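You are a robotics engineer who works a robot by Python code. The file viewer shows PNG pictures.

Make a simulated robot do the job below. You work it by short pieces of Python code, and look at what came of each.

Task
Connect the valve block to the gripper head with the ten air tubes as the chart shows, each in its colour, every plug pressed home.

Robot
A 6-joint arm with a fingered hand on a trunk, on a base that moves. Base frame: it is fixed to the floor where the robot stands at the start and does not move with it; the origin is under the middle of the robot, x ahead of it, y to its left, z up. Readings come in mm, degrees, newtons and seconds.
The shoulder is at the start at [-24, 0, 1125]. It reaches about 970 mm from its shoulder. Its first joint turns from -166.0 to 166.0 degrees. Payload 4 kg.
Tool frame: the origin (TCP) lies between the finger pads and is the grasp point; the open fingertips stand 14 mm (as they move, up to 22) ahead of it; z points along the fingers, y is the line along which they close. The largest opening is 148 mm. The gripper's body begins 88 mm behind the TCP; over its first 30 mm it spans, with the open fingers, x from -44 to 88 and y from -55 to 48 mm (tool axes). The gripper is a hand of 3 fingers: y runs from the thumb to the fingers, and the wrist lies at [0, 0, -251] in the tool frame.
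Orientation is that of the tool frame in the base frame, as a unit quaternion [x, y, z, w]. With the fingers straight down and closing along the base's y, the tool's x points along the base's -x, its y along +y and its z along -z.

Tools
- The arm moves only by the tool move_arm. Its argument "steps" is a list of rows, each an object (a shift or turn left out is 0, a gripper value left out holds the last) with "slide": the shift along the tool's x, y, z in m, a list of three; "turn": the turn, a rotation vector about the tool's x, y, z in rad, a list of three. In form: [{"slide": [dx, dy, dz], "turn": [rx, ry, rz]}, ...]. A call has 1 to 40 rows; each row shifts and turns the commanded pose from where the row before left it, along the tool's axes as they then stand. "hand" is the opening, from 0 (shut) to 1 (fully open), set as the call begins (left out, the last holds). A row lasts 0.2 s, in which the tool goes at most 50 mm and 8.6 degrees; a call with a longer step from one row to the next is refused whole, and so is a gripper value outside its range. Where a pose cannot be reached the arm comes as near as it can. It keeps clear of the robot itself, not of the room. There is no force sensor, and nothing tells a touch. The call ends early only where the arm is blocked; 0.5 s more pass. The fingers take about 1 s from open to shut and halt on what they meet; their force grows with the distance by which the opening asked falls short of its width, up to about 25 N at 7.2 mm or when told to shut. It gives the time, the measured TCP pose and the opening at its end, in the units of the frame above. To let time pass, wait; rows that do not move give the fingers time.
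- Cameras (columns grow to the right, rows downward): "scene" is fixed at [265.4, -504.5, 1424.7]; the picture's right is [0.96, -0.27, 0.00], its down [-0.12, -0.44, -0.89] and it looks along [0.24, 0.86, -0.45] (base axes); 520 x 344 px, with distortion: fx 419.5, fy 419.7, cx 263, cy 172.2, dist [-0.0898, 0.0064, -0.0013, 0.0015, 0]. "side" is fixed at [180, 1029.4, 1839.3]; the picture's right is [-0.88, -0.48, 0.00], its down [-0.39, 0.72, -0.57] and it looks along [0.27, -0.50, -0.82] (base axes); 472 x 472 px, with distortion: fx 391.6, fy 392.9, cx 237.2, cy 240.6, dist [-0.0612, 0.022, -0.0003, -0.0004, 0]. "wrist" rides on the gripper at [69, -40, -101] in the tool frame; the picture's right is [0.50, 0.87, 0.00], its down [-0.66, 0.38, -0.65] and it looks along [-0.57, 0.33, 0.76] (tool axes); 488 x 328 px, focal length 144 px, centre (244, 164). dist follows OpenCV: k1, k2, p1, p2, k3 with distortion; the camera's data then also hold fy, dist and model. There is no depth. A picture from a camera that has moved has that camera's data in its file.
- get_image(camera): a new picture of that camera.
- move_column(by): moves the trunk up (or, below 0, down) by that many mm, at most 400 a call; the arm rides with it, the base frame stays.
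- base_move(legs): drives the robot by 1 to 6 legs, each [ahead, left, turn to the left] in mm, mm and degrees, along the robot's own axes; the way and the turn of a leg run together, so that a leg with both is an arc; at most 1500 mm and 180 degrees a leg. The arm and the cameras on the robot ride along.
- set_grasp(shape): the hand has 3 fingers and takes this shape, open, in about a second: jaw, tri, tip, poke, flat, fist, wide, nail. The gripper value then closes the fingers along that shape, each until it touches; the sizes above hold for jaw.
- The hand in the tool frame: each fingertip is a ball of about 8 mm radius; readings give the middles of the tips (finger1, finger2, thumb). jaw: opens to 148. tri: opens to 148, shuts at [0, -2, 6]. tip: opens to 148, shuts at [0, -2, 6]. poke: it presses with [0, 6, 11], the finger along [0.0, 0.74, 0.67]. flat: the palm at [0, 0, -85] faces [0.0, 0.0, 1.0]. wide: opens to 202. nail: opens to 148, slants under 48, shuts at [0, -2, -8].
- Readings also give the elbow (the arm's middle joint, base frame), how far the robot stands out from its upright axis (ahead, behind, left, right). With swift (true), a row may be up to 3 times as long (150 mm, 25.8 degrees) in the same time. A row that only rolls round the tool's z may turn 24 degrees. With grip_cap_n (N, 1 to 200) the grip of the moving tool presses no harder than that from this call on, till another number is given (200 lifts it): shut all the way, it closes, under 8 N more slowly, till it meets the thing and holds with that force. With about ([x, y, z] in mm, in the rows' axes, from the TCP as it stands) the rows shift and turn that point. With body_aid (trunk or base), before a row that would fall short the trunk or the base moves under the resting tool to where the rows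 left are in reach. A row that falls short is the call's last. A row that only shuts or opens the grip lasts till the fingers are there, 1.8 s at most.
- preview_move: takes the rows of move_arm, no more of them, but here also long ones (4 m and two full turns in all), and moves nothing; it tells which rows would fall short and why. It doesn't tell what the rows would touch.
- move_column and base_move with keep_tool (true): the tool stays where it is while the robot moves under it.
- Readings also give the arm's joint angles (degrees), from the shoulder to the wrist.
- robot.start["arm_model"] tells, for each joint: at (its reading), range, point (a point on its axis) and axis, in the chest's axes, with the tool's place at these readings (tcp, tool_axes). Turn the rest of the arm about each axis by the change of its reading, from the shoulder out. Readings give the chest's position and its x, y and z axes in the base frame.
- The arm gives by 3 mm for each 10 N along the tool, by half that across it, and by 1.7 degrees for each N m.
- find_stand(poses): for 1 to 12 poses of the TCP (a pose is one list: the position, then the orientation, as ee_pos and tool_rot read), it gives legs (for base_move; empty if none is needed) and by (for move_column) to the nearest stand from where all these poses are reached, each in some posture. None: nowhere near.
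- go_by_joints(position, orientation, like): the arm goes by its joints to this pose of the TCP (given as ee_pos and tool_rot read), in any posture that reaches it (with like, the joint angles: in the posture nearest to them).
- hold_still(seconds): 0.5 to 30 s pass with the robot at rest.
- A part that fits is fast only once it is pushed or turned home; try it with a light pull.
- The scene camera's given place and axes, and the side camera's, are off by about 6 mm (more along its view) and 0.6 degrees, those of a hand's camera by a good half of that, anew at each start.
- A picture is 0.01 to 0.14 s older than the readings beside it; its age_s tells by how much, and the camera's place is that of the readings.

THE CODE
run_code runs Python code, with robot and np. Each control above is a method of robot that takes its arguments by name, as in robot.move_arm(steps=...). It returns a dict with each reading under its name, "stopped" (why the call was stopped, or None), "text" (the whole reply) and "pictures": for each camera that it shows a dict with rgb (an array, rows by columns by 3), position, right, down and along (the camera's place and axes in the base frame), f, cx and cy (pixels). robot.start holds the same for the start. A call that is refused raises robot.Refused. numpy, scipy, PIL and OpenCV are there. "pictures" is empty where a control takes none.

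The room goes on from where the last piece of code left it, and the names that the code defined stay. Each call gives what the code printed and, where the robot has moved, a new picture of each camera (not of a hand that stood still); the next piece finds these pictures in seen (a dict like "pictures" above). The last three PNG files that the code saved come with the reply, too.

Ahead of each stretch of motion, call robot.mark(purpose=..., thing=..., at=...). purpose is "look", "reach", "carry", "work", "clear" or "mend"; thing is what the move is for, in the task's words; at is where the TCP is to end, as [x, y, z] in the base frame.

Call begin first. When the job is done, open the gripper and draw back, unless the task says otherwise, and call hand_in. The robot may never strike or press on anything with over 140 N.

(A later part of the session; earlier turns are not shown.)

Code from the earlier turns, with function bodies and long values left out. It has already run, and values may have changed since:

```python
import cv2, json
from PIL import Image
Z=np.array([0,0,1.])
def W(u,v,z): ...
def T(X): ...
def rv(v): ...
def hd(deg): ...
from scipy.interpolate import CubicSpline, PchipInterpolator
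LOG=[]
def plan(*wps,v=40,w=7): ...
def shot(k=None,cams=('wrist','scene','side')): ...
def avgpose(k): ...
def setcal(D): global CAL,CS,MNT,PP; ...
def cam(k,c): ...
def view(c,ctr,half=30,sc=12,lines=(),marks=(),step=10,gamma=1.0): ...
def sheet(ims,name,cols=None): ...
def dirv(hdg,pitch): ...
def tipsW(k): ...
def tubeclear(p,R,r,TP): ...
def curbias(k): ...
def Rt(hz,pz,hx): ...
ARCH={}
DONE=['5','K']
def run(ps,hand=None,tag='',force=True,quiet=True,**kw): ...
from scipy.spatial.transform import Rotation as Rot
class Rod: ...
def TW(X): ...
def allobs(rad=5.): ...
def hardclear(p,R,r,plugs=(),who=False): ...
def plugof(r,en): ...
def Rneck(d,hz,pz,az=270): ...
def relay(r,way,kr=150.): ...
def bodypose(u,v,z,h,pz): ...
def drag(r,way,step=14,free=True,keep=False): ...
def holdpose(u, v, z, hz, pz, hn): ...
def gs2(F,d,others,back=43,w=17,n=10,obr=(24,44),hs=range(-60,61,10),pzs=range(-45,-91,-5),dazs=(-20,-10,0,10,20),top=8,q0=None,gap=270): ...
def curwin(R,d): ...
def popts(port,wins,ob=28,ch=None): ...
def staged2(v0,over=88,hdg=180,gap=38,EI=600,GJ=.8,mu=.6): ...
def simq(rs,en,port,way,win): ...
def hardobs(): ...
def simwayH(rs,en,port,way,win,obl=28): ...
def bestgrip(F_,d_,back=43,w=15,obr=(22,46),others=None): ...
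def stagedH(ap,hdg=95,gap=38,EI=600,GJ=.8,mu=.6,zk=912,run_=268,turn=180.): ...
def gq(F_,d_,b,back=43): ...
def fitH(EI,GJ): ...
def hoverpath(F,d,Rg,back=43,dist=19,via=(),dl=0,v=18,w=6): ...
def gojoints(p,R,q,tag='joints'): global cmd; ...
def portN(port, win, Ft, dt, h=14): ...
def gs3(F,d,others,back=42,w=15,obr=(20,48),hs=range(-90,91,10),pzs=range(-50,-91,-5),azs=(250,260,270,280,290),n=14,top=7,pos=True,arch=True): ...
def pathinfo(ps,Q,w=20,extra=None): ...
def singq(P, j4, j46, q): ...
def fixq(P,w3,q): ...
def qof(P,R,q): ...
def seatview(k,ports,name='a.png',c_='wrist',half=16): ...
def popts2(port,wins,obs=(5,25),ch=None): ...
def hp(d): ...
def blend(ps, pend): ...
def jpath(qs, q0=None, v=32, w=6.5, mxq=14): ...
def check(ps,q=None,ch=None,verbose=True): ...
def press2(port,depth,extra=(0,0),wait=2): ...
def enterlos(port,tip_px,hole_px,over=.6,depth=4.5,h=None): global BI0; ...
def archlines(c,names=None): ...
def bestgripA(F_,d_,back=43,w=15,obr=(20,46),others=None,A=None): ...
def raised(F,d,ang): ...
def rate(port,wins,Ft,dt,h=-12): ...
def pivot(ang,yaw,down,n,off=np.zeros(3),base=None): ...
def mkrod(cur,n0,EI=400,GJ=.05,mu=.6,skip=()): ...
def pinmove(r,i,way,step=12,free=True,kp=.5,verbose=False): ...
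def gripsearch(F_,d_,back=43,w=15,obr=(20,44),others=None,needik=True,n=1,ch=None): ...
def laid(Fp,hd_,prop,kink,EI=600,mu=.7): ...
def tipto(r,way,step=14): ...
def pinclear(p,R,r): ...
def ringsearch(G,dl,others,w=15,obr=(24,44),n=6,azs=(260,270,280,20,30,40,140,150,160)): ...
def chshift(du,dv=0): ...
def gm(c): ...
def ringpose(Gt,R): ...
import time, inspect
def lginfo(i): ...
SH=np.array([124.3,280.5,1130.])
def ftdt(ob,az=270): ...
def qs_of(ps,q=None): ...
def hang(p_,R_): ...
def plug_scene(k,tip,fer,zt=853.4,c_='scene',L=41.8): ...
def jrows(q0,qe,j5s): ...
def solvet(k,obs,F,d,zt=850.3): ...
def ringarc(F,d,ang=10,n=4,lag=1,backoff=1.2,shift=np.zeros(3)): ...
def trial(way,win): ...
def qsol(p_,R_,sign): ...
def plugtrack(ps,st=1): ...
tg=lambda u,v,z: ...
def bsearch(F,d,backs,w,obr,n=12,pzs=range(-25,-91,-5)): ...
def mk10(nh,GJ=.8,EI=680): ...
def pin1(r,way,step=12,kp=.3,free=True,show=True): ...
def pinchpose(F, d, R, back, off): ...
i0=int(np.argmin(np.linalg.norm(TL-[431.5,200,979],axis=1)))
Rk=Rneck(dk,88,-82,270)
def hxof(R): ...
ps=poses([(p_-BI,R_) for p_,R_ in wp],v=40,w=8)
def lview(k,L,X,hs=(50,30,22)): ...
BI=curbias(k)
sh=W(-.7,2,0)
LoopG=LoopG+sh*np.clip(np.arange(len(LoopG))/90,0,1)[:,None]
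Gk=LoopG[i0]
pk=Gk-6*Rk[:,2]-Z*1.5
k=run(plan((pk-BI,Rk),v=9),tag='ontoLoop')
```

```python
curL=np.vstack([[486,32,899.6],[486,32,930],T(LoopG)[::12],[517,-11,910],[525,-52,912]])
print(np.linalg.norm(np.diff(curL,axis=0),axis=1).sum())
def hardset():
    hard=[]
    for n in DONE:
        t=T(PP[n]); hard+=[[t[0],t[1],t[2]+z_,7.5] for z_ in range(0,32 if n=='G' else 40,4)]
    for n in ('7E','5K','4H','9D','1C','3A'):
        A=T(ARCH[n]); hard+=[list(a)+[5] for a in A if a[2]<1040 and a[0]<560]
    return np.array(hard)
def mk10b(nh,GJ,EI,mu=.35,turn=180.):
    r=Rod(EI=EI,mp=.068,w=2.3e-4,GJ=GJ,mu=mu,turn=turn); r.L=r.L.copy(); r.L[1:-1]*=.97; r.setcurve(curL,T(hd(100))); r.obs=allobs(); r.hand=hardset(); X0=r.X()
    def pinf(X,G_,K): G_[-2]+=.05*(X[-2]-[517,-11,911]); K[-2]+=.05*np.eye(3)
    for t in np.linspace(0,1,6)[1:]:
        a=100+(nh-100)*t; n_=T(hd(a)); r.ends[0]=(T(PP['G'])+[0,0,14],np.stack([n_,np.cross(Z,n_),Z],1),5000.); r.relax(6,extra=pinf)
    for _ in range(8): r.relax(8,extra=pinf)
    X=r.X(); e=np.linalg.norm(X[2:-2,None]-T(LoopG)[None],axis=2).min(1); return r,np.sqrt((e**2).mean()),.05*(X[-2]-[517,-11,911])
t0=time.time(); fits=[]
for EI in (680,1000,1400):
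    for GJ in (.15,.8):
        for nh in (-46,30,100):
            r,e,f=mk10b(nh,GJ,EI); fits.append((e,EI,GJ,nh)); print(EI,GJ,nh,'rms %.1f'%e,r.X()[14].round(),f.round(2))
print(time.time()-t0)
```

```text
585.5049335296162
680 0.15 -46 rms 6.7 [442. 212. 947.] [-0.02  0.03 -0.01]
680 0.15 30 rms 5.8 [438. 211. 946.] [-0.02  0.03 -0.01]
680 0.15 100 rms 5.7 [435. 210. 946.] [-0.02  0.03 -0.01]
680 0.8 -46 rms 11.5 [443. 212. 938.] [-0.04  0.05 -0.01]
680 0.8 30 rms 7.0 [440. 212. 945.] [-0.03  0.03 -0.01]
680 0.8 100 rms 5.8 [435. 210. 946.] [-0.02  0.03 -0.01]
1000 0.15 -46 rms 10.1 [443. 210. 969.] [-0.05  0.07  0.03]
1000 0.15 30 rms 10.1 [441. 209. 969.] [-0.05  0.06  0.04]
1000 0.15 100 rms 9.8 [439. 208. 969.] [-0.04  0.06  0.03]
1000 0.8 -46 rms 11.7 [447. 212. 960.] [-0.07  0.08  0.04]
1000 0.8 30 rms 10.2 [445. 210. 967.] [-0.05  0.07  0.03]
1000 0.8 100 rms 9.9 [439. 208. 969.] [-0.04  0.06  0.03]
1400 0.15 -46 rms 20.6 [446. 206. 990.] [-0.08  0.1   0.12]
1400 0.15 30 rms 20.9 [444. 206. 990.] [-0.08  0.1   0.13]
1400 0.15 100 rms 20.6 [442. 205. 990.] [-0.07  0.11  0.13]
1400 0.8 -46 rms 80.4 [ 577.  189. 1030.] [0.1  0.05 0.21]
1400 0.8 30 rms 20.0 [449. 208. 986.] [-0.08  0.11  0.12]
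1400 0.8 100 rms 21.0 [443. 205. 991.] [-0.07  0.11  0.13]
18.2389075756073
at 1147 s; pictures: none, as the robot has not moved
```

```python
sL=np.r_[0,np.cumsum(np.linalg.norm(np.diff(LoopG,axis=0),axis=1))]
def atS(s):
    i=int(np.searchsorted(sL,s)); t=LoopG[i+4]-LoopG[i-4]; return LoopG[i],t/np.linalg.norm(t)
for s in (222,240,255,270,285,300): G_,t_=atS(s); print(s,T(G_).round(),hp(t_))
A=np.vstack(list(ARCH.values()))[::2]
def ringcands(s,w=19,chs=(0,-170)):
    G_,t_=atS(s); res=[]
    for hz in range(260,361,10):
        for pz in range(-30,-81,-10):
            ob=np.degrees(np.arccos(t_@dirv(hz,pz)))
            if ob>46: continue
            for az in range(0,120,15):
                R=Rneck(t_,hz,pz,az); p_=G_-6*R[:,2]; c=hardclear(p_,R,8+w/2,DONE,True)
                if c[0]<2: continue
                tl=tubeclear(p_,R,8+w/2,LoopG)
                if tl<1: continue
                H=np.array([p_-R[:,2]*z for z in (100,150,200,250)]); a=min(float(tubeclear(p_,R,8+w/2,A)),float((np.linalg.norm(H[:,None]-A[None],axis=2).min(1)-[45,40,44,55]).min()))
                wr=[round(float(np.linalg.norm(T(H[3])-SH-[0,dv,0]))) for dv in chs]
                res.append((round(min(c[0],tl*2,a+5,10)-max(0,ob-35)*.2,1),c,round(float(tl),1),round(a),'ob',round(ob),hz,pz,az,wr))
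    res.sort(reverse=True)
    for x in res[:7]: print('  ',s,x)
for s in (272,285,298): ringcands(s)
```

```text
222 [431. 201. 981.] (103, -45)
240 [429. 210. 966.] (94, -76)
255 [432. 208. 950.] (325, -65)
270 [439. 202. 940.] (301, -17)
285 [445. 189. 938.] (291, -6)
300 [450. 175. 936.] (289, -12)
   272 (10.0, (13.9, 'plugA', 'f0.6'), 5.1, 14, 'ob', 18, 300, -30, 105, [241, 354])
   272 (10.0, (13.4, 'head', 'f2.0'), 5.4, 15, 'ob', 18, 300, -30, 90, [241, 354])
   272 (10.0, (13.3, 'head', 'f2.1'), 5.3, 28, 'ob', 21, 310, -30, 90, [204, 318])
   272 (10.0, (13.0, 'head', 'f2.0'), 5.0, 22, 'ob', 21, 310, -30, 105, [204, 318])
   272 (10.0, (12.6, 'head', 'f2.2'), 5.3, 10, 'ob', 19, 290, -30, 60, [279, 388])
   272 (10.0, (12.0, 'head', 'f2.3'), 5.5, 20, 'ob', 18, 300, -30, 75, [241, 354])
   272 (10.0, (11.7, 'head', 'f2.6'), 5.2, 27, 'ob', 18, 300, -30, 60, [241, 354])
   285 (np.float64(9.4), (11.6, 'head', 'f1.0'), 4.7, 7, 'ob', 25, 300, -30, 0, [241, 348])
   285 (np.float64(9.3), (11.1, 'head', 'f2.6'), 4.6, 18, 'ob', 24, 290, -30, 45, [278, 382])
   285 (np.float64(8.8), (9.4, 'head', 'f2.6'), 4.4, 25, 'ob', 25, 300, -30, 75, [241, 348])
   285 (np.float64(8.7), (9.7, 'head', 'f2.1'), 4.4, 10, 'ob', 25, 300, -30, 105, [241, 348])
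   285 (np.float64(8.5), (10.0, 'head', 'f1.0'), 4.2, 17, 'ob', 30, 310, -30, 0, [204, 312])
   285 (np.float64(8.5), (8.8, 'head', 'f2.6'), 4.3, 15, 'ob', 26, 280, -30, 30, [315, 414])
   285 (8.2, (8.2, 'head', 'f2.6'), 4.3, 16, 'ob', 25, 300, -30, 90, [241, 348])
   298 (np.float64(9.7), (9.9, 'head', 'f2.6'), 4.8, 20, 'ob', 21, 300, -30, 75, [241, 342])
   298 (np.float64(8.9), (9.1, 'plugA', 'f2.8'), 4.5, 10, 'ob', 27, 310, -30, 45, [205, 305])
   298 (np.float64(8.5), (10.5, 'head', 'f2.0'), 4.2, 16, 'ob', 29, 290, -40, 60, [272, 361])
   298 (np.float64(8.5), (8.6, 'head', 'f1.0'), 4.3, 9, 'ob', 27, 310, -30, 30, [205, 305])
   298 (np.float64(8.1), (9.9, 'head', 'f2.0'), 4.1, 13, 'ob', 30, 280, -40, 45, [306, 391])
   298 (np.float64(8.0), (8.5, 'head', 'f2.6'), 4.0, 4, 'ob', 30, 280, -40, 60, [306, 391])
   298 (np.float64(7.8), (11.3, 'head', 'f1.0'), 3.9, 18, 'ob', 34, 320, -30, 60, [173, 268])
at 1147 s; pictures: none, as the robot has not moved
```

```python
import time,inspect
k=shot()
cs,cd,cw=cam(k,'scene'),cam(k,'side'),cam(k,'wrist')
Image.fromarray(cv2.resize(cs.rgb,None,fx=3,fy=3,interpolation=cv2.INTER_CUBIC)).save('a.png')
Image.fromarray(cv2.resize(cd.rgb,None,fx=3,fy=3,interpolation=cv2.INTER_CUBIC)).save('b.png')
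Image.fromarray(cv2.resize(cw.rgb,None,fx=3,fy=3,interpolation=cv2.INTER_CUBIC)).save('c.png')
print(np.round([T(x) for x in LoopG[::10]]), len(LoopG), sL[-1])
```

```text
[[ 486.   32.  945.]
 [ 486.   35.  966.]
 [ 486.   42.  984.]
 [ 483.   55. 1001.]
 [ 478.   72. 1007.]
 [ 473.   92. 1009.]
 [ 466.  111. 1008.]
 [ 457.  129. 1005.]
 [ 449.  148. 1001.]
 [ 443.  166.  996.]
 [ 436.  184.  990.]
 [ 431.  201.  981.]
 [ 429.  210.  963.]
 [ 436.  205.  943.]
 [ 444.  191.  938.]
 [ 451.  171.  935.]
 [ 457.  153.  930.]
 [ 463.  134.  925.]
 [ 470.  116.  921.]
 [ 476.   97.  918.]
 [ 482.   78.  918.]
 [ 489.   59.  918.]
 [ 495.   40.  916.]
 [ 501.   22.  913.]
 [ 510.    3.  911.]] 248 498.71354047176027
at 1147 s; pictures: a.png, b.png, c.png
```

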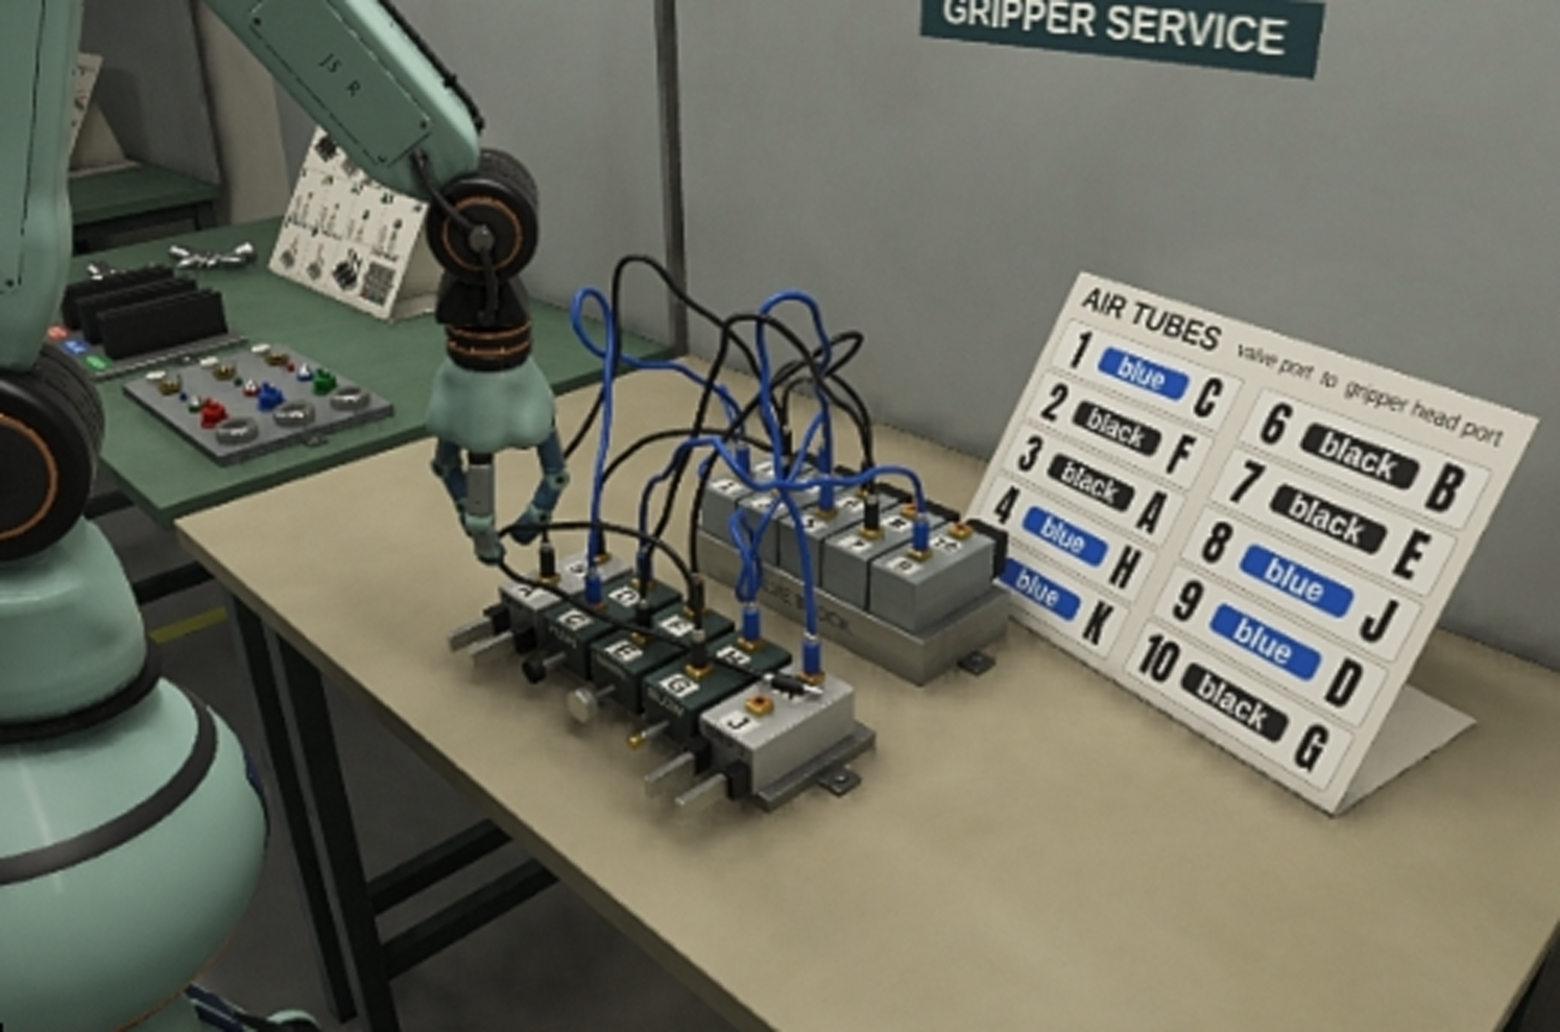

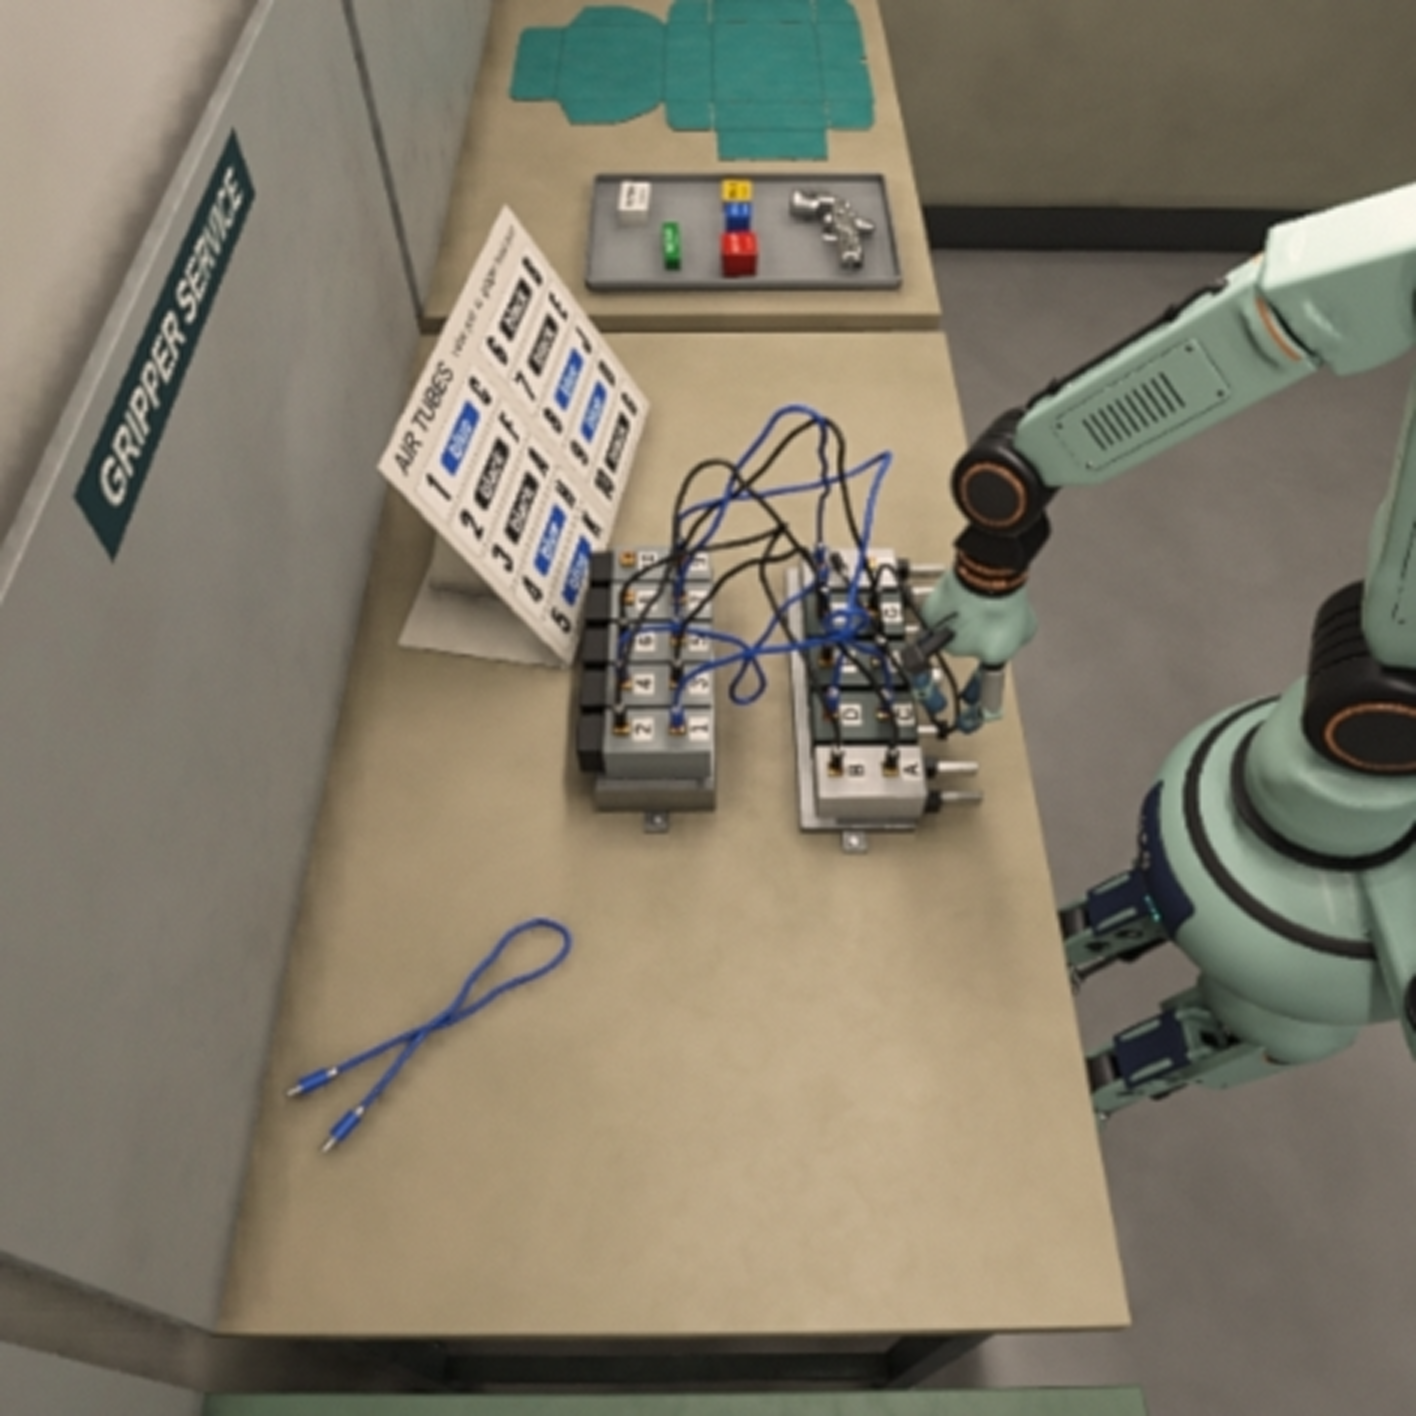

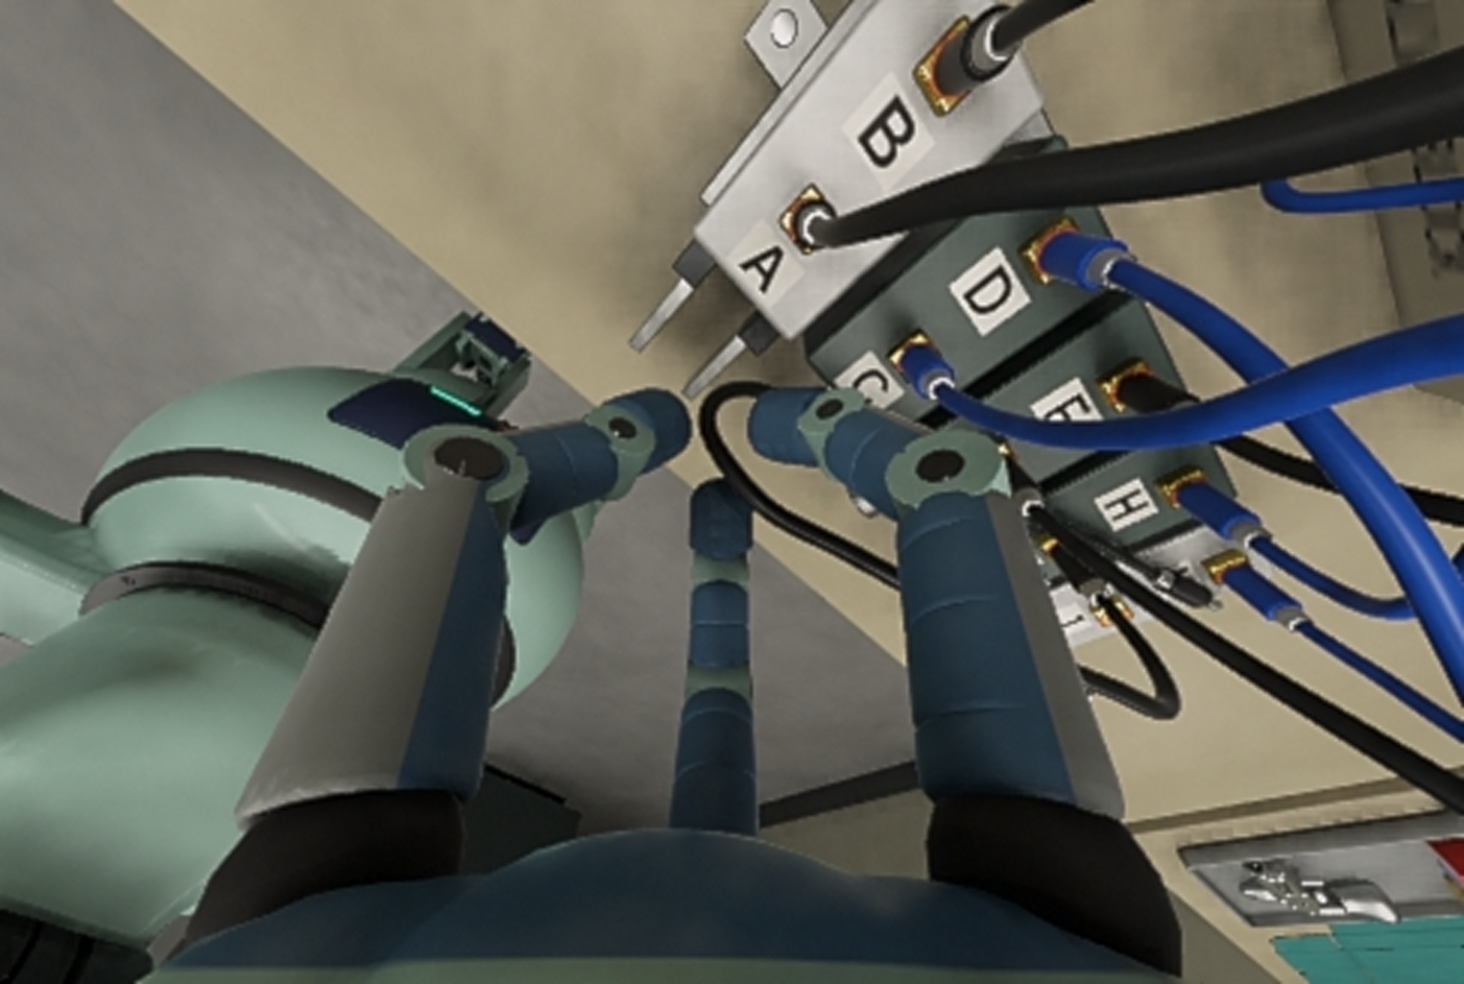

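```python
def plot3(curves,name,ur=(300,800),vr=(-250,350),zr=(850,1280),sc=1.1,pts=()):
    cols=[(255,0,0),(0,160,0),(0,0,255),(200,120,0),(160,0,160),(0,150,150),(90,90,90),(255,0,200),(0,0,0),(120,200,0),(0,120,255),(150,60,0)]
    def pane(a,b,ar,br,fa):
        w=int((ar[1]-ar[0])*sc); h=int((br[1]-br[0])*sc); im=np.full((h,w,3),255,np.uint8)
        f=lambda X:np.stack([((ar[1]-X[...,a]) if fa else (X[...,a]-ar[0]))*sc,(br[1]-X[...,b])*sc],-1)
        for x in range(int(np.ceil(ar[0]/50)*50),ar[1],50):
            xx=int(((ar[1]-x) if fa else (x-ar[0]))*sc); cv2.line(im,(xx,0),(xx,h),(230,230,230),1); cv2.putText(im,str(x),(xx-12,10),0,.33,(0,0,0),1)
        for y in range(int(np.ceil(br[0]/50)*50),br[1],50):
            yy=int((br[1]-y)*sc); cv2.line(im,(0,yy),(w,yy),(230,230,230),1); cv2.putText(im,str(y),(0,yy),0,.33,(0,0,0),1)
        for lo,hi in [((455,-58,850),(551,250,906)),((650,-43,850),(781,228,941)),((335,-500,818),(1040,690,850))]+[((398,v-4,872),(455,v+4,886)) for v in (209,239,-17,-47)]:
            P=f(np.array([lo,hi],float)).astype(int); cv2.rectangle(im,tuple(P[0].tolist()),tuple(P[1].tolist()),(170,170,170),1)
        for n,P in PP.items():
            q=f(T(P)).astype(int); cv2.circle(im,tuple(q.tolist()),4,(200,160,0),1)
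        for i,(n,Cv) in enumerate(curves.items()):
            X=np.array([T(x) for x in Cv]); q=f(X); cv2.polylines(im,[np.round(q).astype(np.int32)],False,cols[i%len(cols)],2 if not str(n).startswith('_') else 1,cv2.LINE_AA); m=q[len(q)//2].astype(int)
            if not str(n).startswith('_'): cv2.putText(im,str(n),tuple(m.tolist()),0,.45,cols[i%len(cols)],1)
        for P in pts: cv2.circle(im,tuple(f(T(P)).astype(int).tolist()),3,(0,0,0),-1)
        return im
    sheet([pane(1,0,vr,ur,True),pane(1,2,vr,zr,True),pane(0,2,ur,zr,False)],name)
plot3({**ARCH,'G':LoopG},'a.png')
```

```text
at 1147 s; pictures: a.png
```

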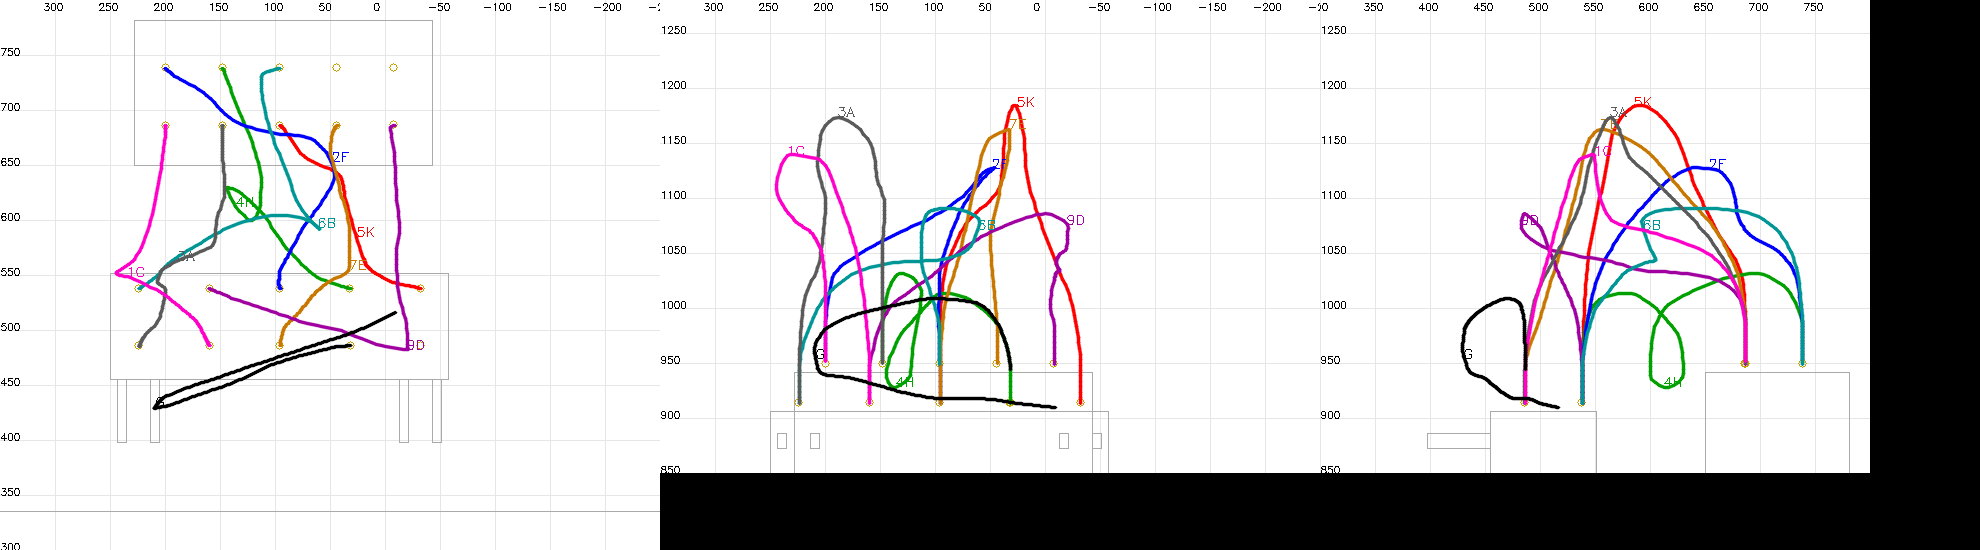

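```python
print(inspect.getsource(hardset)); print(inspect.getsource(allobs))
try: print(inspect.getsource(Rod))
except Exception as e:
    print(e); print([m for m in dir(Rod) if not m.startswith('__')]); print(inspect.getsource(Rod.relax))
t0=time.time(); r0,e_,f_=mk10b(30,.15,780); print(e_,f_,time.time()-t0); print(r0.X().round().astype(int).tolist())
```

```text
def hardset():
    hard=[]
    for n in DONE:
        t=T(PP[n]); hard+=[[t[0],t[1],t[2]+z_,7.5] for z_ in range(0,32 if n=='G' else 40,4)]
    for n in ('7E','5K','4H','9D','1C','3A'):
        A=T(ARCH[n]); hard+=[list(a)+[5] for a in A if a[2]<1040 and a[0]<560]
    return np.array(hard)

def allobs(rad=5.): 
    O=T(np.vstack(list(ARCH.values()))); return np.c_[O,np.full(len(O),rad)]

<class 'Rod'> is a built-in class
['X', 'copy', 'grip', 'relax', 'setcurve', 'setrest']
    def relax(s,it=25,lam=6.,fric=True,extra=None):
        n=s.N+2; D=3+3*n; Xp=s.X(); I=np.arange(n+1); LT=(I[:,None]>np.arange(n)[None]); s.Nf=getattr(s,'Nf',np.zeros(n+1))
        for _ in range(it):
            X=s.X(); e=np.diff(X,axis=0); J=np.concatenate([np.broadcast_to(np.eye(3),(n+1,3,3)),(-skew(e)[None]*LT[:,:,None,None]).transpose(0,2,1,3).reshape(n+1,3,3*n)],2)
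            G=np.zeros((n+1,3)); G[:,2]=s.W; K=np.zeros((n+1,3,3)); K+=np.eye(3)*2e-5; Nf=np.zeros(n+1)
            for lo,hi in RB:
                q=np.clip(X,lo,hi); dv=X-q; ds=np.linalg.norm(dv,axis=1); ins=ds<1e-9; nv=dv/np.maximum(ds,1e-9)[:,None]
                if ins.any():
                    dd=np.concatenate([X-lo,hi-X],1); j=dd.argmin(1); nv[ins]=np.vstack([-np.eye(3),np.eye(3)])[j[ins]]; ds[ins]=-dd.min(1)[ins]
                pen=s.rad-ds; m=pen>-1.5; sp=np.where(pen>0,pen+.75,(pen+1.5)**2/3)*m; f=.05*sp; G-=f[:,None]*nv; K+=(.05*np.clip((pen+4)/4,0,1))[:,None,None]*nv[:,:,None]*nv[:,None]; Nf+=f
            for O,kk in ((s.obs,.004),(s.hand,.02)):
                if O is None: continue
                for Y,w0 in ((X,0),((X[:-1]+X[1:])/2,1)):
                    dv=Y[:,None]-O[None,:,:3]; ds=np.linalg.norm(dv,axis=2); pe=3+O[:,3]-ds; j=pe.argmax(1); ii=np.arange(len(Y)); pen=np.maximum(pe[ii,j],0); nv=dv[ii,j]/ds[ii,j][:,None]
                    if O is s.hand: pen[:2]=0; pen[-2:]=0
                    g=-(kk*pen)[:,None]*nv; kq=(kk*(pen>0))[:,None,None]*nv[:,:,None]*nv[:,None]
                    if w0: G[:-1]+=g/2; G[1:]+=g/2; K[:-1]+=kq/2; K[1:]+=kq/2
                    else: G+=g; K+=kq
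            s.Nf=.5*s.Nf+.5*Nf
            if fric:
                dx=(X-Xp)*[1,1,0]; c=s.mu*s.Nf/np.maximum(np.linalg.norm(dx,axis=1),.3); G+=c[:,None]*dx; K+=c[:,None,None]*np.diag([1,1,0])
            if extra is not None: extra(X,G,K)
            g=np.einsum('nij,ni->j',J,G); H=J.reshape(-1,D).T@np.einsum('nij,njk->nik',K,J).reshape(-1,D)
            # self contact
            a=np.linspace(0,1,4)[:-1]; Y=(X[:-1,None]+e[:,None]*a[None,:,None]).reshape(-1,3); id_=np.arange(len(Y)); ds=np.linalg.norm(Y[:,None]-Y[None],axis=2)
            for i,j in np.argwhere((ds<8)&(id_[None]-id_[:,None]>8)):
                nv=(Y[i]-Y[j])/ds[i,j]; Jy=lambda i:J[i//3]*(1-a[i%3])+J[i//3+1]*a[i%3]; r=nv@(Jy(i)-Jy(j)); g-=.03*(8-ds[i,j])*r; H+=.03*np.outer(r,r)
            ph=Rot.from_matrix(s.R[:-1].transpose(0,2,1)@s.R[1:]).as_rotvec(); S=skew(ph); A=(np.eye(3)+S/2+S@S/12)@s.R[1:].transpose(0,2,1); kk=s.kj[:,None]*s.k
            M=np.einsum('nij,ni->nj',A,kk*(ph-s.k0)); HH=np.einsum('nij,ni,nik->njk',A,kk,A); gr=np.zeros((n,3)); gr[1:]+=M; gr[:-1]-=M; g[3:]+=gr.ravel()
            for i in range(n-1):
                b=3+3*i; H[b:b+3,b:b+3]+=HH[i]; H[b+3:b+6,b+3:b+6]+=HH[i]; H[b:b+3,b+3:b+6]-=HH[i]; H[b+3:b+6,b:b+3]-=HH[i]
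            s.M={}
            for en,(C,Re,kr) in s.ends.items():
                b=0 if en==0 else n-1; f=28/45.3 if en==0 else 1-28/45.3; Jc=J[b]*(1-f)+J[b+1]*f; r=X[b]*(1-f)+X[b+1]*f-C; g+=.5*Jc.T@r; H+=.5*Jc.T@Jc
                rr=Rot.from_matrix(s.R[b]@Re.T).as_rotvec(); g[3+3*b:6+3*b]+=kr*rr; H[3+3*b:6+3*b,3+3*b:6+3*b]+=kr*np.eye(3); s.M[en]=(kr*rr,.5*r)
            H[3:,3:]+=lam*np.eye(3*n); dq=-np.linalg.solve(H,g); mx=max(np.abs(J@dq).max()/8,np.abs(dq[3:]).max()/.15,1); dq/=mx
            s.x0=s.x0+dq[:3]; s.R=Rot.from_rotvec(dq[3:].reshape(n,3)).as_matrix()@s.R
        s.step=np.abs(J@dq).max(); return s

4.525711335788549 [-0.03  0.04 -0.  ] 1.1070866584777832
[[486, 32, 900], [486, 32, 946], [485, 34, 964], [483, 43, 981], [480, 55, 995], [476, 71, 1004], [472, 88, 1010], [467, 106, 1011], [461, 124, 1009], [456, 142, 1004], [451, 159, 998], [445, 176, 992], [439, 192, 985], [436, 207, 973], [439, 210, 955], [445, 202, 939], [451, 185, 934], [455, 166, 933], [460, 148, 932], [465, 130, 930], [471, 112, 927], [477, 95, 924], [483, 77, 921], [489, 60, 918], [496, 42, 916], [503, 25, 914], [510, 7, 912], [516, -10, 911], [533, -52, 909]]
at 1147 s; pictures: none, as the robot has not moved
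```

```python
def simway(r,i,way,step=10,free=False,kp=.5,ko=.15,show=True,keep=None):
    r=r.copy(); X=r.X(); c0=(X[i]+X[i+1])/2; e=X[i+1]-X[i]; L=np.linalg.norm(e)
    P=np.array([list(c0)+list(e/L*40)]+[list(w[:3])+list(T(dirv(w[3],w[4]))*40) for w in way],float); t=np.r_[0,np.cumsum(np.linalg.norm(np.diff(P,axis=0),axis=1))]
    Q=PchipInterpolator(t,P)(np.linspace(0,t[-1],int(t[-1]/step)+2)); tr=[]
    for q in list(Q)+[Q[-1]]*3:
        e=q[3:]/np.linalg.norm(q[3:])*L
        def pinf(X,G_,K):
            m=(X[i]+X[i+1])/2-q[:3]; dd=X[i+1]-X[i]-e
            G_[i]+=kp*m/2-ko*dd; G_[i+1]+=kp*m/2+ko*dd; K[i]+=(kp/2+ko)*np.eye(3); K[i+1]+=(kp/2+ko)*np.eye(3)
        r.relax(10,extra=pinf); X=r.X(); tr.append((q[:3].round().astype(int).tolist(),X[-1].round().astype(int).tolist(),round(float(np.linalg.norm(kp*((X[i]+X[i+1])/2-q[:3]))),2)))
        if keep is not None: keep.append(TW(X))
    if show:
        for x in tr[::3]: print('   ',x)
    F_,d_=plugof(r,1); print(way[-1],'held',T(F_).round(),hp(d_),'tan',hp(TW(X[i+1]-X[i])/L),'F',tr[-1][2])
    if free:
        for _ in range(30): r.relax(8)
        F_,d_=plugof(r,1); X=r.X(); print('      ->',T(F_).round(),hp(d_),'kink',X[14].round(),'step %.2f'%r.step)
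    return r
kp_=[]
r1=simway(r0,15,[(430,205,1000,290,-45),(420,185,1070,280,-70),(420,135,1130,120,-75),(425,80,1160,110,-55)],keep=kp_)
plot3({**{'_%d'%j:c for j,c in enumerate(kp_[::4])},'e':kp_[-1]},'a.png')
```

```text
([448, 193, 937], [533, -52, 909], 0.04)
    ([439, 201, 963], [525, -38, 908], 0.01)
    ([432, 205, 989], [520, -26, 908], 0.01)
    ([427, 203, 1017], [515, -15, 908], 0.03)
    ([422, 196, 1044], [510, -6, 908], 0.05)
    ([420, 185, 1070], [506, 4, 908], 0.06)
    ([420, 171, 1094], [502, 13, 908], 0.07)
    ([420, 151, 1116], [499, 22, 909], 0.06)
    ([420, 130, 1133], [493, 33, 909], 0.05)
    ([422, 107, 1148], [485, 41, 909], 0.06)
    ([425, 80, 1160], [473, 54, 909], 0.08)
    ([425, 80, 1160], [472, 54, 909], 0.08)
(425, 80, 1160, 110, -55) held [468.  58. 922.] (321, -67) tan (106, -60) F 0.08
at 1147 s; pictures: a.png
```

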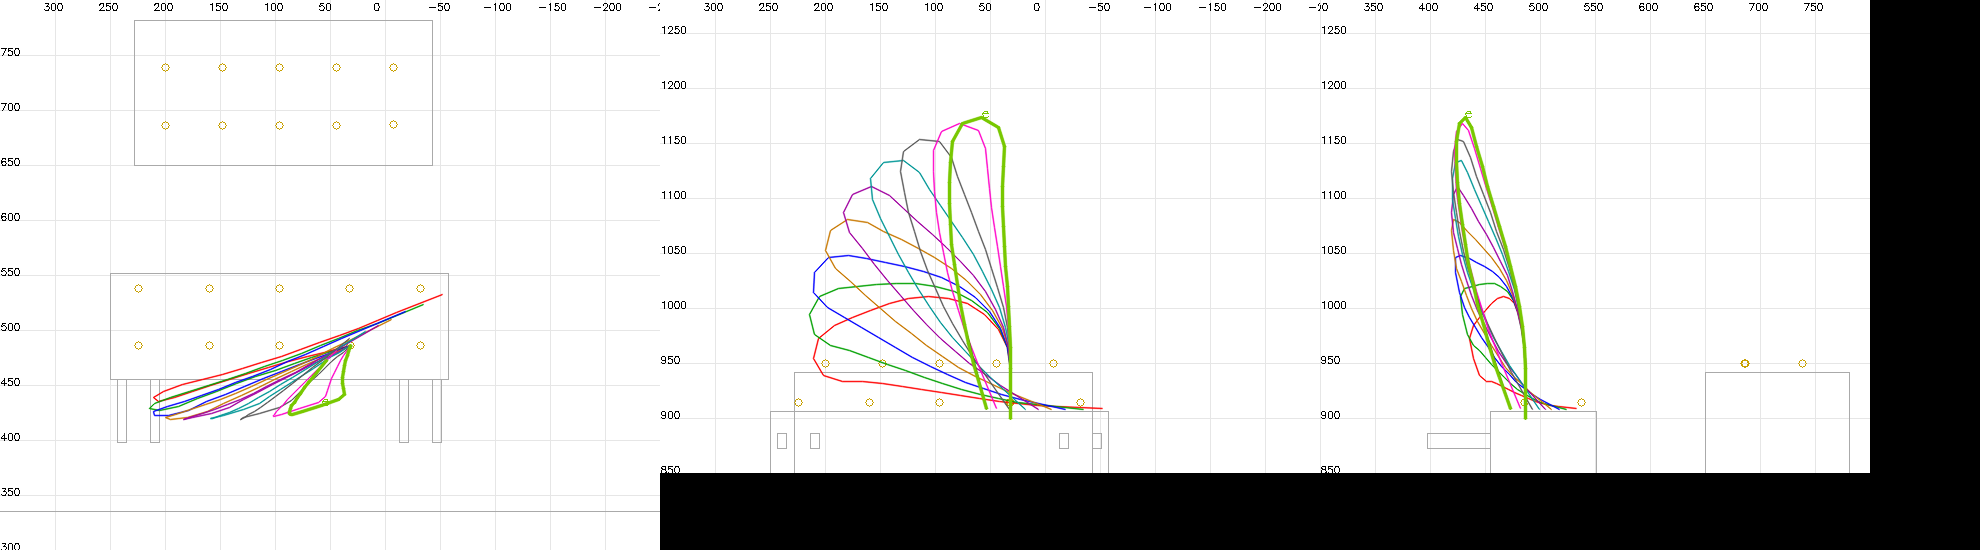

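```python
rows=[]
for j,L in enumerate(LOG):
    r=L['r']
    if r.get('shape')=='jaw' and r.get('grip_width',99)<17:
        t=np.array(r['fingertips']); c=t.mean(0); g=[np.linalg.norm(t[a]-t[b])-16 for a,b in((0,1),(1,2),(0,2))]
        rows.append((j,L['tag'][:22],r['grip_width'],round(float(np.linalg.norm((t-c)[:,:2],axis=1).mean()),1),np.round(g,1).tolist()))
pr_=None;n=0
for x in rows:
    if pr_ is None or abs(x[2]-pr_[2])>1.2 or x[0]-pr_[0]>1: print(x); n+=1
    pr_=x
    if n>110: break
```

```text
(5, 'close', 5.0, 8.1, [3.8, -2.7, -6.0])
(7, 'pinch', 13.3, 10.6, [7.1, -0.8, 1.1])
(9, 'carry', 9.9, 13.4, [7.9, 6.8, 7.2])
(13, 'pinch', 15.7, 13.1, [10.0, 4.6, 5.7])
(17, 'raise', 11.4, 13.8, [7.7, 8.3, 7.9])
(20, 'pinch', 14.6, 11.4, [5.4, 2.5, 3.6])
(23, 'pinch', 15.6, 12.9, [5.0, 9.0, 5.2])
(25, 'raise', 11.4, 13.0, [5.7, 6.7, 7.2])
(28, 'pinch', 14.6, 12.3, [5.4, 6.7, 4.0])
(31, 'pinch', 16.8, 12.8, [3.1, 8.8, 6.7])
(32, 'slide', 11.3, 13.4, [6.4, 7.8, 7.3])
(47, 'grip', 12.3, 11.4, [1.2, 6.8, 3.8])
(49, 'raise', 9.3, 7.2, [-6.1, 0.1, -4.1])
(50, 'wait', 0.2, 6.3, [-4.9, -5.5, -5.0])
(68, 'chuck', 12.0, 12.9, [5.9, 6.9, 6.1])
(75, 'insK', 11.0, 11.1, [3.7, 3.6, 2.5])
(77, 'pullK', 9.6, 12.1, [4.2, 6.0, 4.5])
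(83, 'shutX', 15.3, 13.3, [8.2, 3.5, 9.8])
(92, 'chuckB', 10.2, 12.6, [7.0, 5.9, 4.4])
(102, 'shutX', 14.2, 12.5, [6.9, 0.5, 9.6])
(108, 'chuck', 9.7, 12.7, [7.6, 6.2, 4.4])
(109, 'liftA', 0.1, 7.2, [-3.1, -4.3, -3.3])
(112, 'shutX', 15.6, 13.5, [3.2, 10.0, 9.1])
(114, 'low', 13.2, 8.1, [-3.2, -0.8, -2.0])
(118, 'chuck', 9.6, 11.7, [6.3, 4.0, 2.5])
(121, 'insH', 0.0, 6.6, [-3.9, -4.7, -5.2])
(125, 'shutX', 13.6, 11.6, [6.8, 7.5, -1.7])
(126, 'edge', 11.4, 8.1, [-2.6, -1.0, -1.9])
(138, 'chuck0', 10.7, 13.3, [8.2, 7.0, 6.1])
(148, 'pullH', 9.2, 11.8, [7.1, 3.7, 2.7])
(154, 'cage', 0.0, 9.8, [3.0, 1.3, -1.2])
(157, 'slide', 10.3, 12.8, [5.2, 6.9, 6.2])
(161, 'chuck', 11.9, 13.4, [8.9, 5.1, 7.7])
(168, 'pull4', 11.7, 11.8, [6.4, 2.9, 3.9])
(188, 'chuckF', 9.5, 12.2, [8.1, 4.5, 3.1])
(190, 'base', 0.0, 7.0, [-3.2, -4.0, -4.2])
(194, 'shutTube', 0.0, 9.8, [3.1, -0.7, 0.5])
(200, 'chuckF', 12.3, 12.9, [7.1, 5.0, 7.1])
(201, 'carryF', 10.7, 12.3, [8.0, 3.5, 4.7])
(202, 'alignF', 7.8, 11.9, [4.5, 4.6, 4.5])
(204, 'ontoNeck', 16.9, 16.4, [11.8, 12.6, 12.6])
(205, 'shutNeck', 0.0, 8.5, [1.3, -1.2, -2.9])
(218, 'ontoNeck', 15.5, 9.7, [0.7, 1.9, 0.1])
(219, 'shutNeck', 11.2, 7.7, [-4.0, 1.6, -4.5])
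(222, 'shutNeck', 0.1, 7.9, [-3.5, 1.0, -4.0])
(265, 'ontoNeck', 15.9, 15.4, [10.4, 9.2, 12.3])
(266, 'shutNeck', 0.0, 8.3, [0.6, -2.9, -2.0])
(281, 'cage7', 9.4, 10.5, [3.3, 1.4, 1.9])
(282, 'stand7', 7.1, 11.3, [4.9, 3.6, 2.2])
(284, 'slide7b', 11.5, 14.1, [7.9, 7.8, 10.0])
(286, 'ontoNeck7', 16.6, 16.8, [14.0, 11.5, 13.9])
(287, 'shutNeck7', 0.1, 9.9, [2.6, 0.4, 0.4])
(313, 'ontoNeck9', 15.9, 16.0, [12.2, 13.0, 9.8])
(314, 'shutNeck9', 0.0, 6.8, [-4.2, -4.1, -4.3])
(319, 'shutNeck9b', 0.0, 9.6, [3.7, -0.0, -1.4])
(346, 'shutNeckD', 0.0, 8.8, [1.0, -1.8, -1.5])
(347, 'ringD', 8.6, 12.8, [6.7, 6.2, 5.4])
(349, 'shutNeckD2', 0.0, 7.6, [1.6, -4.3, -4.9])
(350, 'ringD3', 16.4, 15.3, [9.7, 11.2, 10.7])
(351, 'shutNeckD3', 5.6, 9.6, [2.6, -0.2, -0.4])
(352, 'carryD1', 1.6, 11.0, [3.5, 2.5, 3.2])
(358, 'steepD', 6.6, 11.6, [5.3, 3.9, 2.9])
(359, 'shutD', 0.0, 7.7, [-0.7, -3.1, -3.8])
(376, 'ontoNeckB', 14.7, 15.8, [11.8, 10.6, 11.6])
(377, 'ringB', 9.1, 10.5, [1.5, 3.6, 1.6])
(389, 'onto6', 16.5, 16.2, [12.6, 11.4, 12.0])
(390, 'onto6b', 12.8, 14.3, [8.9, 10.1, 7.6])
(391, 'ring6', 9.9, 10.0, [2.3, 0.2, 1.2])
(392, 'carry6a', 8.6, 10.0, [2.3, 0.2, 1.2])
(398, 'slide6', 11.5, 13.3, [7.0, 7.1, 7.1])
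(399, 'push6b', 0.0, 9.4, [1.9, -1.5, 0.8])
(413, 'ontoNeckA', 16.3, 15.9, [11.7, 11.8, 11.4])
(415, 'ringA', 9.7, 10.0, [1.8, 1.3, 1.0])
(422, 'pullA', 7.8, 9.8, [1.6, 0.4, 0.8])
(426, 'onto3', 15.6, 16.0, [11.4, 11.8, 11.8])
(427, 'ring3', 7.3, 10.5, [3.5, 1.3, 1.6])
(433, 'up3', 6.0, 9.8, [3.0, 0.0, 0.1])
(435, 'align3b', 4.3, 9.1, [2.2, -1.6, -1.3])
(436, 'in3', 2.3, 9.6, [2.7, 0.0, -0.6])
(442, 'press3', 3.7, 8.0, [-0.8, -1.3, -4.0])
(462, 'downneck', 15.5, 15.3, [9.6, 10.9, 10.8])
(463, 'ring', 8.1, 9.3, [1.5, 0.4, -1.7])
(464, 'firm', 6.5, 8.6, [1.2, -1.8, -2.6])
(465, 'carryC', 4.4, 9.7, [2.7, -0.0, 0.1])
(479, 'hoverleg', 16.5, 16.7, [12.4, 13.6, 12.8])
(481, 'ringleg', 8.3, 10.0, [2.3, 0.5, 1.5])
(482, 'swingout', 7.1, 10.0, [1.7, 1.4, 1.1])
(484, 'hoverleg', 14.9, 15.9, [10.9, 12.0, 11.9])
(486, 'ringleg', 8.6, 11.9, [4.5, 4.5, 4.7])
(493, 'slide1', 11.5, 13.6, [7.9, 7.6, 7.1])
(495, 'ring1', 2.6, 9.2, [-0.5, 0.9, -0.4])
(496, 'reopen1', 16.1, 16.3, [12.3, 12.9, 11.6])
(499, 'ring', 9.6, 9.8, [0.3, 2.1, 0.5])
(500, 'backoff', 8.3, 10.0, [0.3, 1.4, 2.6])
(511, 'pull1', 6.1, 8.9, [-1.6, 1.3, -1.4])
(525, 'ontoNeckG', 16.3, 15.6, [12.0, 10.1, 10.8])
(528, 'ringG', 11.6, 9.0, [1.0, -1.3, -0.9])
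(536, 'outG', 6.6, 8.4, [-0.1, -2.3, -1.8])
(548, 'shutX10', 10.3, 7.4, [-2.7, -4.0, -2.7])
at 1147 s; pictures: none, as the robot has not moved
```

```python
p0,R0=avgpose(k); Aall=np.vstack(list(ARCH.values()))[::2]
def slidepath(s1,R1,n=8,s0=222):
    out=[]; rvv=Rot.from_matrix(R1@R0.T).as_rotvec(); off=p0+6*R0[:,2]-atS(s0)[0]
    for t in np.linspace(0,1,n+1)[1:]:
        R=rv(rvv*t)@R0; out.append((atS(s0+(s1-s0)*t)[0]+off*(1-t)-6*R[:,2],R))
    return out
def armcl(p_,R):
    H=np.array([p_-R[:,2]*z for z in (100,150,200,250)]); return float((np.linalg.norm(H[:,None]-Aall[None],axis=2).min(1)-[45,40,44,55]).min())
for s in (268,276,284):
    G_,t_=atS(s); res=[]
    for hz in range(250,311,10):
        for pz in range(-35,-71,-5):
            for hx in range(-45,76,15):
                R=Rt(hz,pz,hx); p_=G_-6*R[:,2]; wr=np.linalg.norm(T(p_-251*R[:,2])-SH)
                if wr<298: continue
                ob=np.degrees(np.arccos(t_@R[:,2]))
                if ob>42: continue
                c=hardclear(p_,R,17.5,DONE,True)
                if c[0]<2: continue
                ps=slidepath(s,R,5); tl=[round(float(tubeclear(a,b,17.5,LoopG)),1) for a,b in ps]; ac=min(min(tubeclear(a,b,17.5,Aall),armcl(a,b)) for a,b in ps)
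                res.append((round(min(c[0],2*min(tl),ac+3,10)-max(0,ob-30)*.15,1),hz,pz,hx,'ob',round(ob),'wr',round(wr),c,tl,round(ac)))
    res.sort(reverse=True); print(s,T(G_).round(),hp(t_))
    for x in res[:5]: print('   ',x)
print(hxof(R0) if 1 else 0)
```

```text
268 [437. 204. 941.] (308, -32)
    (7.8, 280, -35, -15, 'ob', 24, 'wr', 309, (12.3, 'head', 'f2.6'), [4.5, 4.7, 5.1, 4.9, 3.9], 16)
    (7.2, 280, -35, 0, 'ob', 24, 'wr', 309, (12.8, 'head', 'f2.6'), [4.3, 4.7, 4.7, 4.2, 3.6], 8)
    (7.0, 280, -35, -30, 'ob', 24, 'wr', 309, (15.5, 'head', 'f2.1'), [4.6, 3.9, 3.5, 3.8, 4.2], 23)
    (6.8, 280, -40, 0, 'ob', 24, 'wr', 303, (15.3, 'head', 'f2.0'), [4.3, 4.7, 4.8, 4.4, 3.4], 6)
    (6.8, 280, -40, -30, 'ob', 24, 'wr', 303, (16.2, 'head', 'f2.0'), [4.7, 4.1, 3.9, 4.2, 3.4], 23)
276 [441. 197. 939.] (295, -8)
    (np.float64(6.6), 280, -35, -30, 'ob', 30, 'wr', 310, (13.6, 'plugA', 'f2.7'), [4.7, 4.3, 5.3, 3.3, 3.5], 17)
    (np.float64(6.4), 280, -35, -15, 'ob', 30, 'wr', 310, (10.3, 'head', 'f2.6'), [4.5, 5.0, 5.0, 3.2, 3.6], 12)
    (np.float64(5.7), 280, -35, 0, 'ob', 30, 'wr', 310, (9.6, 'head', 'f2.6'), [4.3, 4.8, 4.6, 3.3, 4.0], 3)
    (np.float64(4.5), 280, -40, 0, 'ob', 35, 'wr', 305, (12.2, 'head', 'f2.3'), [4.4, 4.8, 4.7, 2.9, 3.5], 2)
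    (np.float64(4.5), 280, -40, -15, 'ob', 35, 'wr', 305, (12.6, 'head', 'f2.0'), [4.6, 5.0, 5.0, 2.6, 2.9], 13)
284 [445. 189. 938.] (291, -6)
    (np.float64(4.5), 280, -35, -15, 'ob', 31, 'wr', 310, (9.4, 'head', 'f2.6'), [4.6, 5.0, 4.7, 2.3, 3.8], 11)
    (np.float64(4.2), 280, -40, 0, 'ob', 35, 'wr', 305, (10.5, 'head', 'f2.6'), [4.4, 4.8, 4.1, 2.7, 3.6], 2)
    (np.float64(4.1), 280, -35, 0, 'ob', 31, 'wr', 310, (7.8, 'head', 'f2.6'), [4.4, 4.7, 4.4, 3.1, 4.2], 1)
    (np.float64(3.3), 280, -35, -30, 'ob', 31, 'wr', 310, (8.5, 'plugA', 'f2.8'), [4.7, 5.1, 4.9, 1.7, 3.7], 12)
    (np.float64(3.1), 280, -45, 0, 'ob', 40, 'wr', 302, (11.7, 'head', 'f2.0'), [4.5, 4.8, 3.7, 2.3, 2.9], 4)
14.363966359861962
at 1147 s; pictures: none, as the robot has not moved
```

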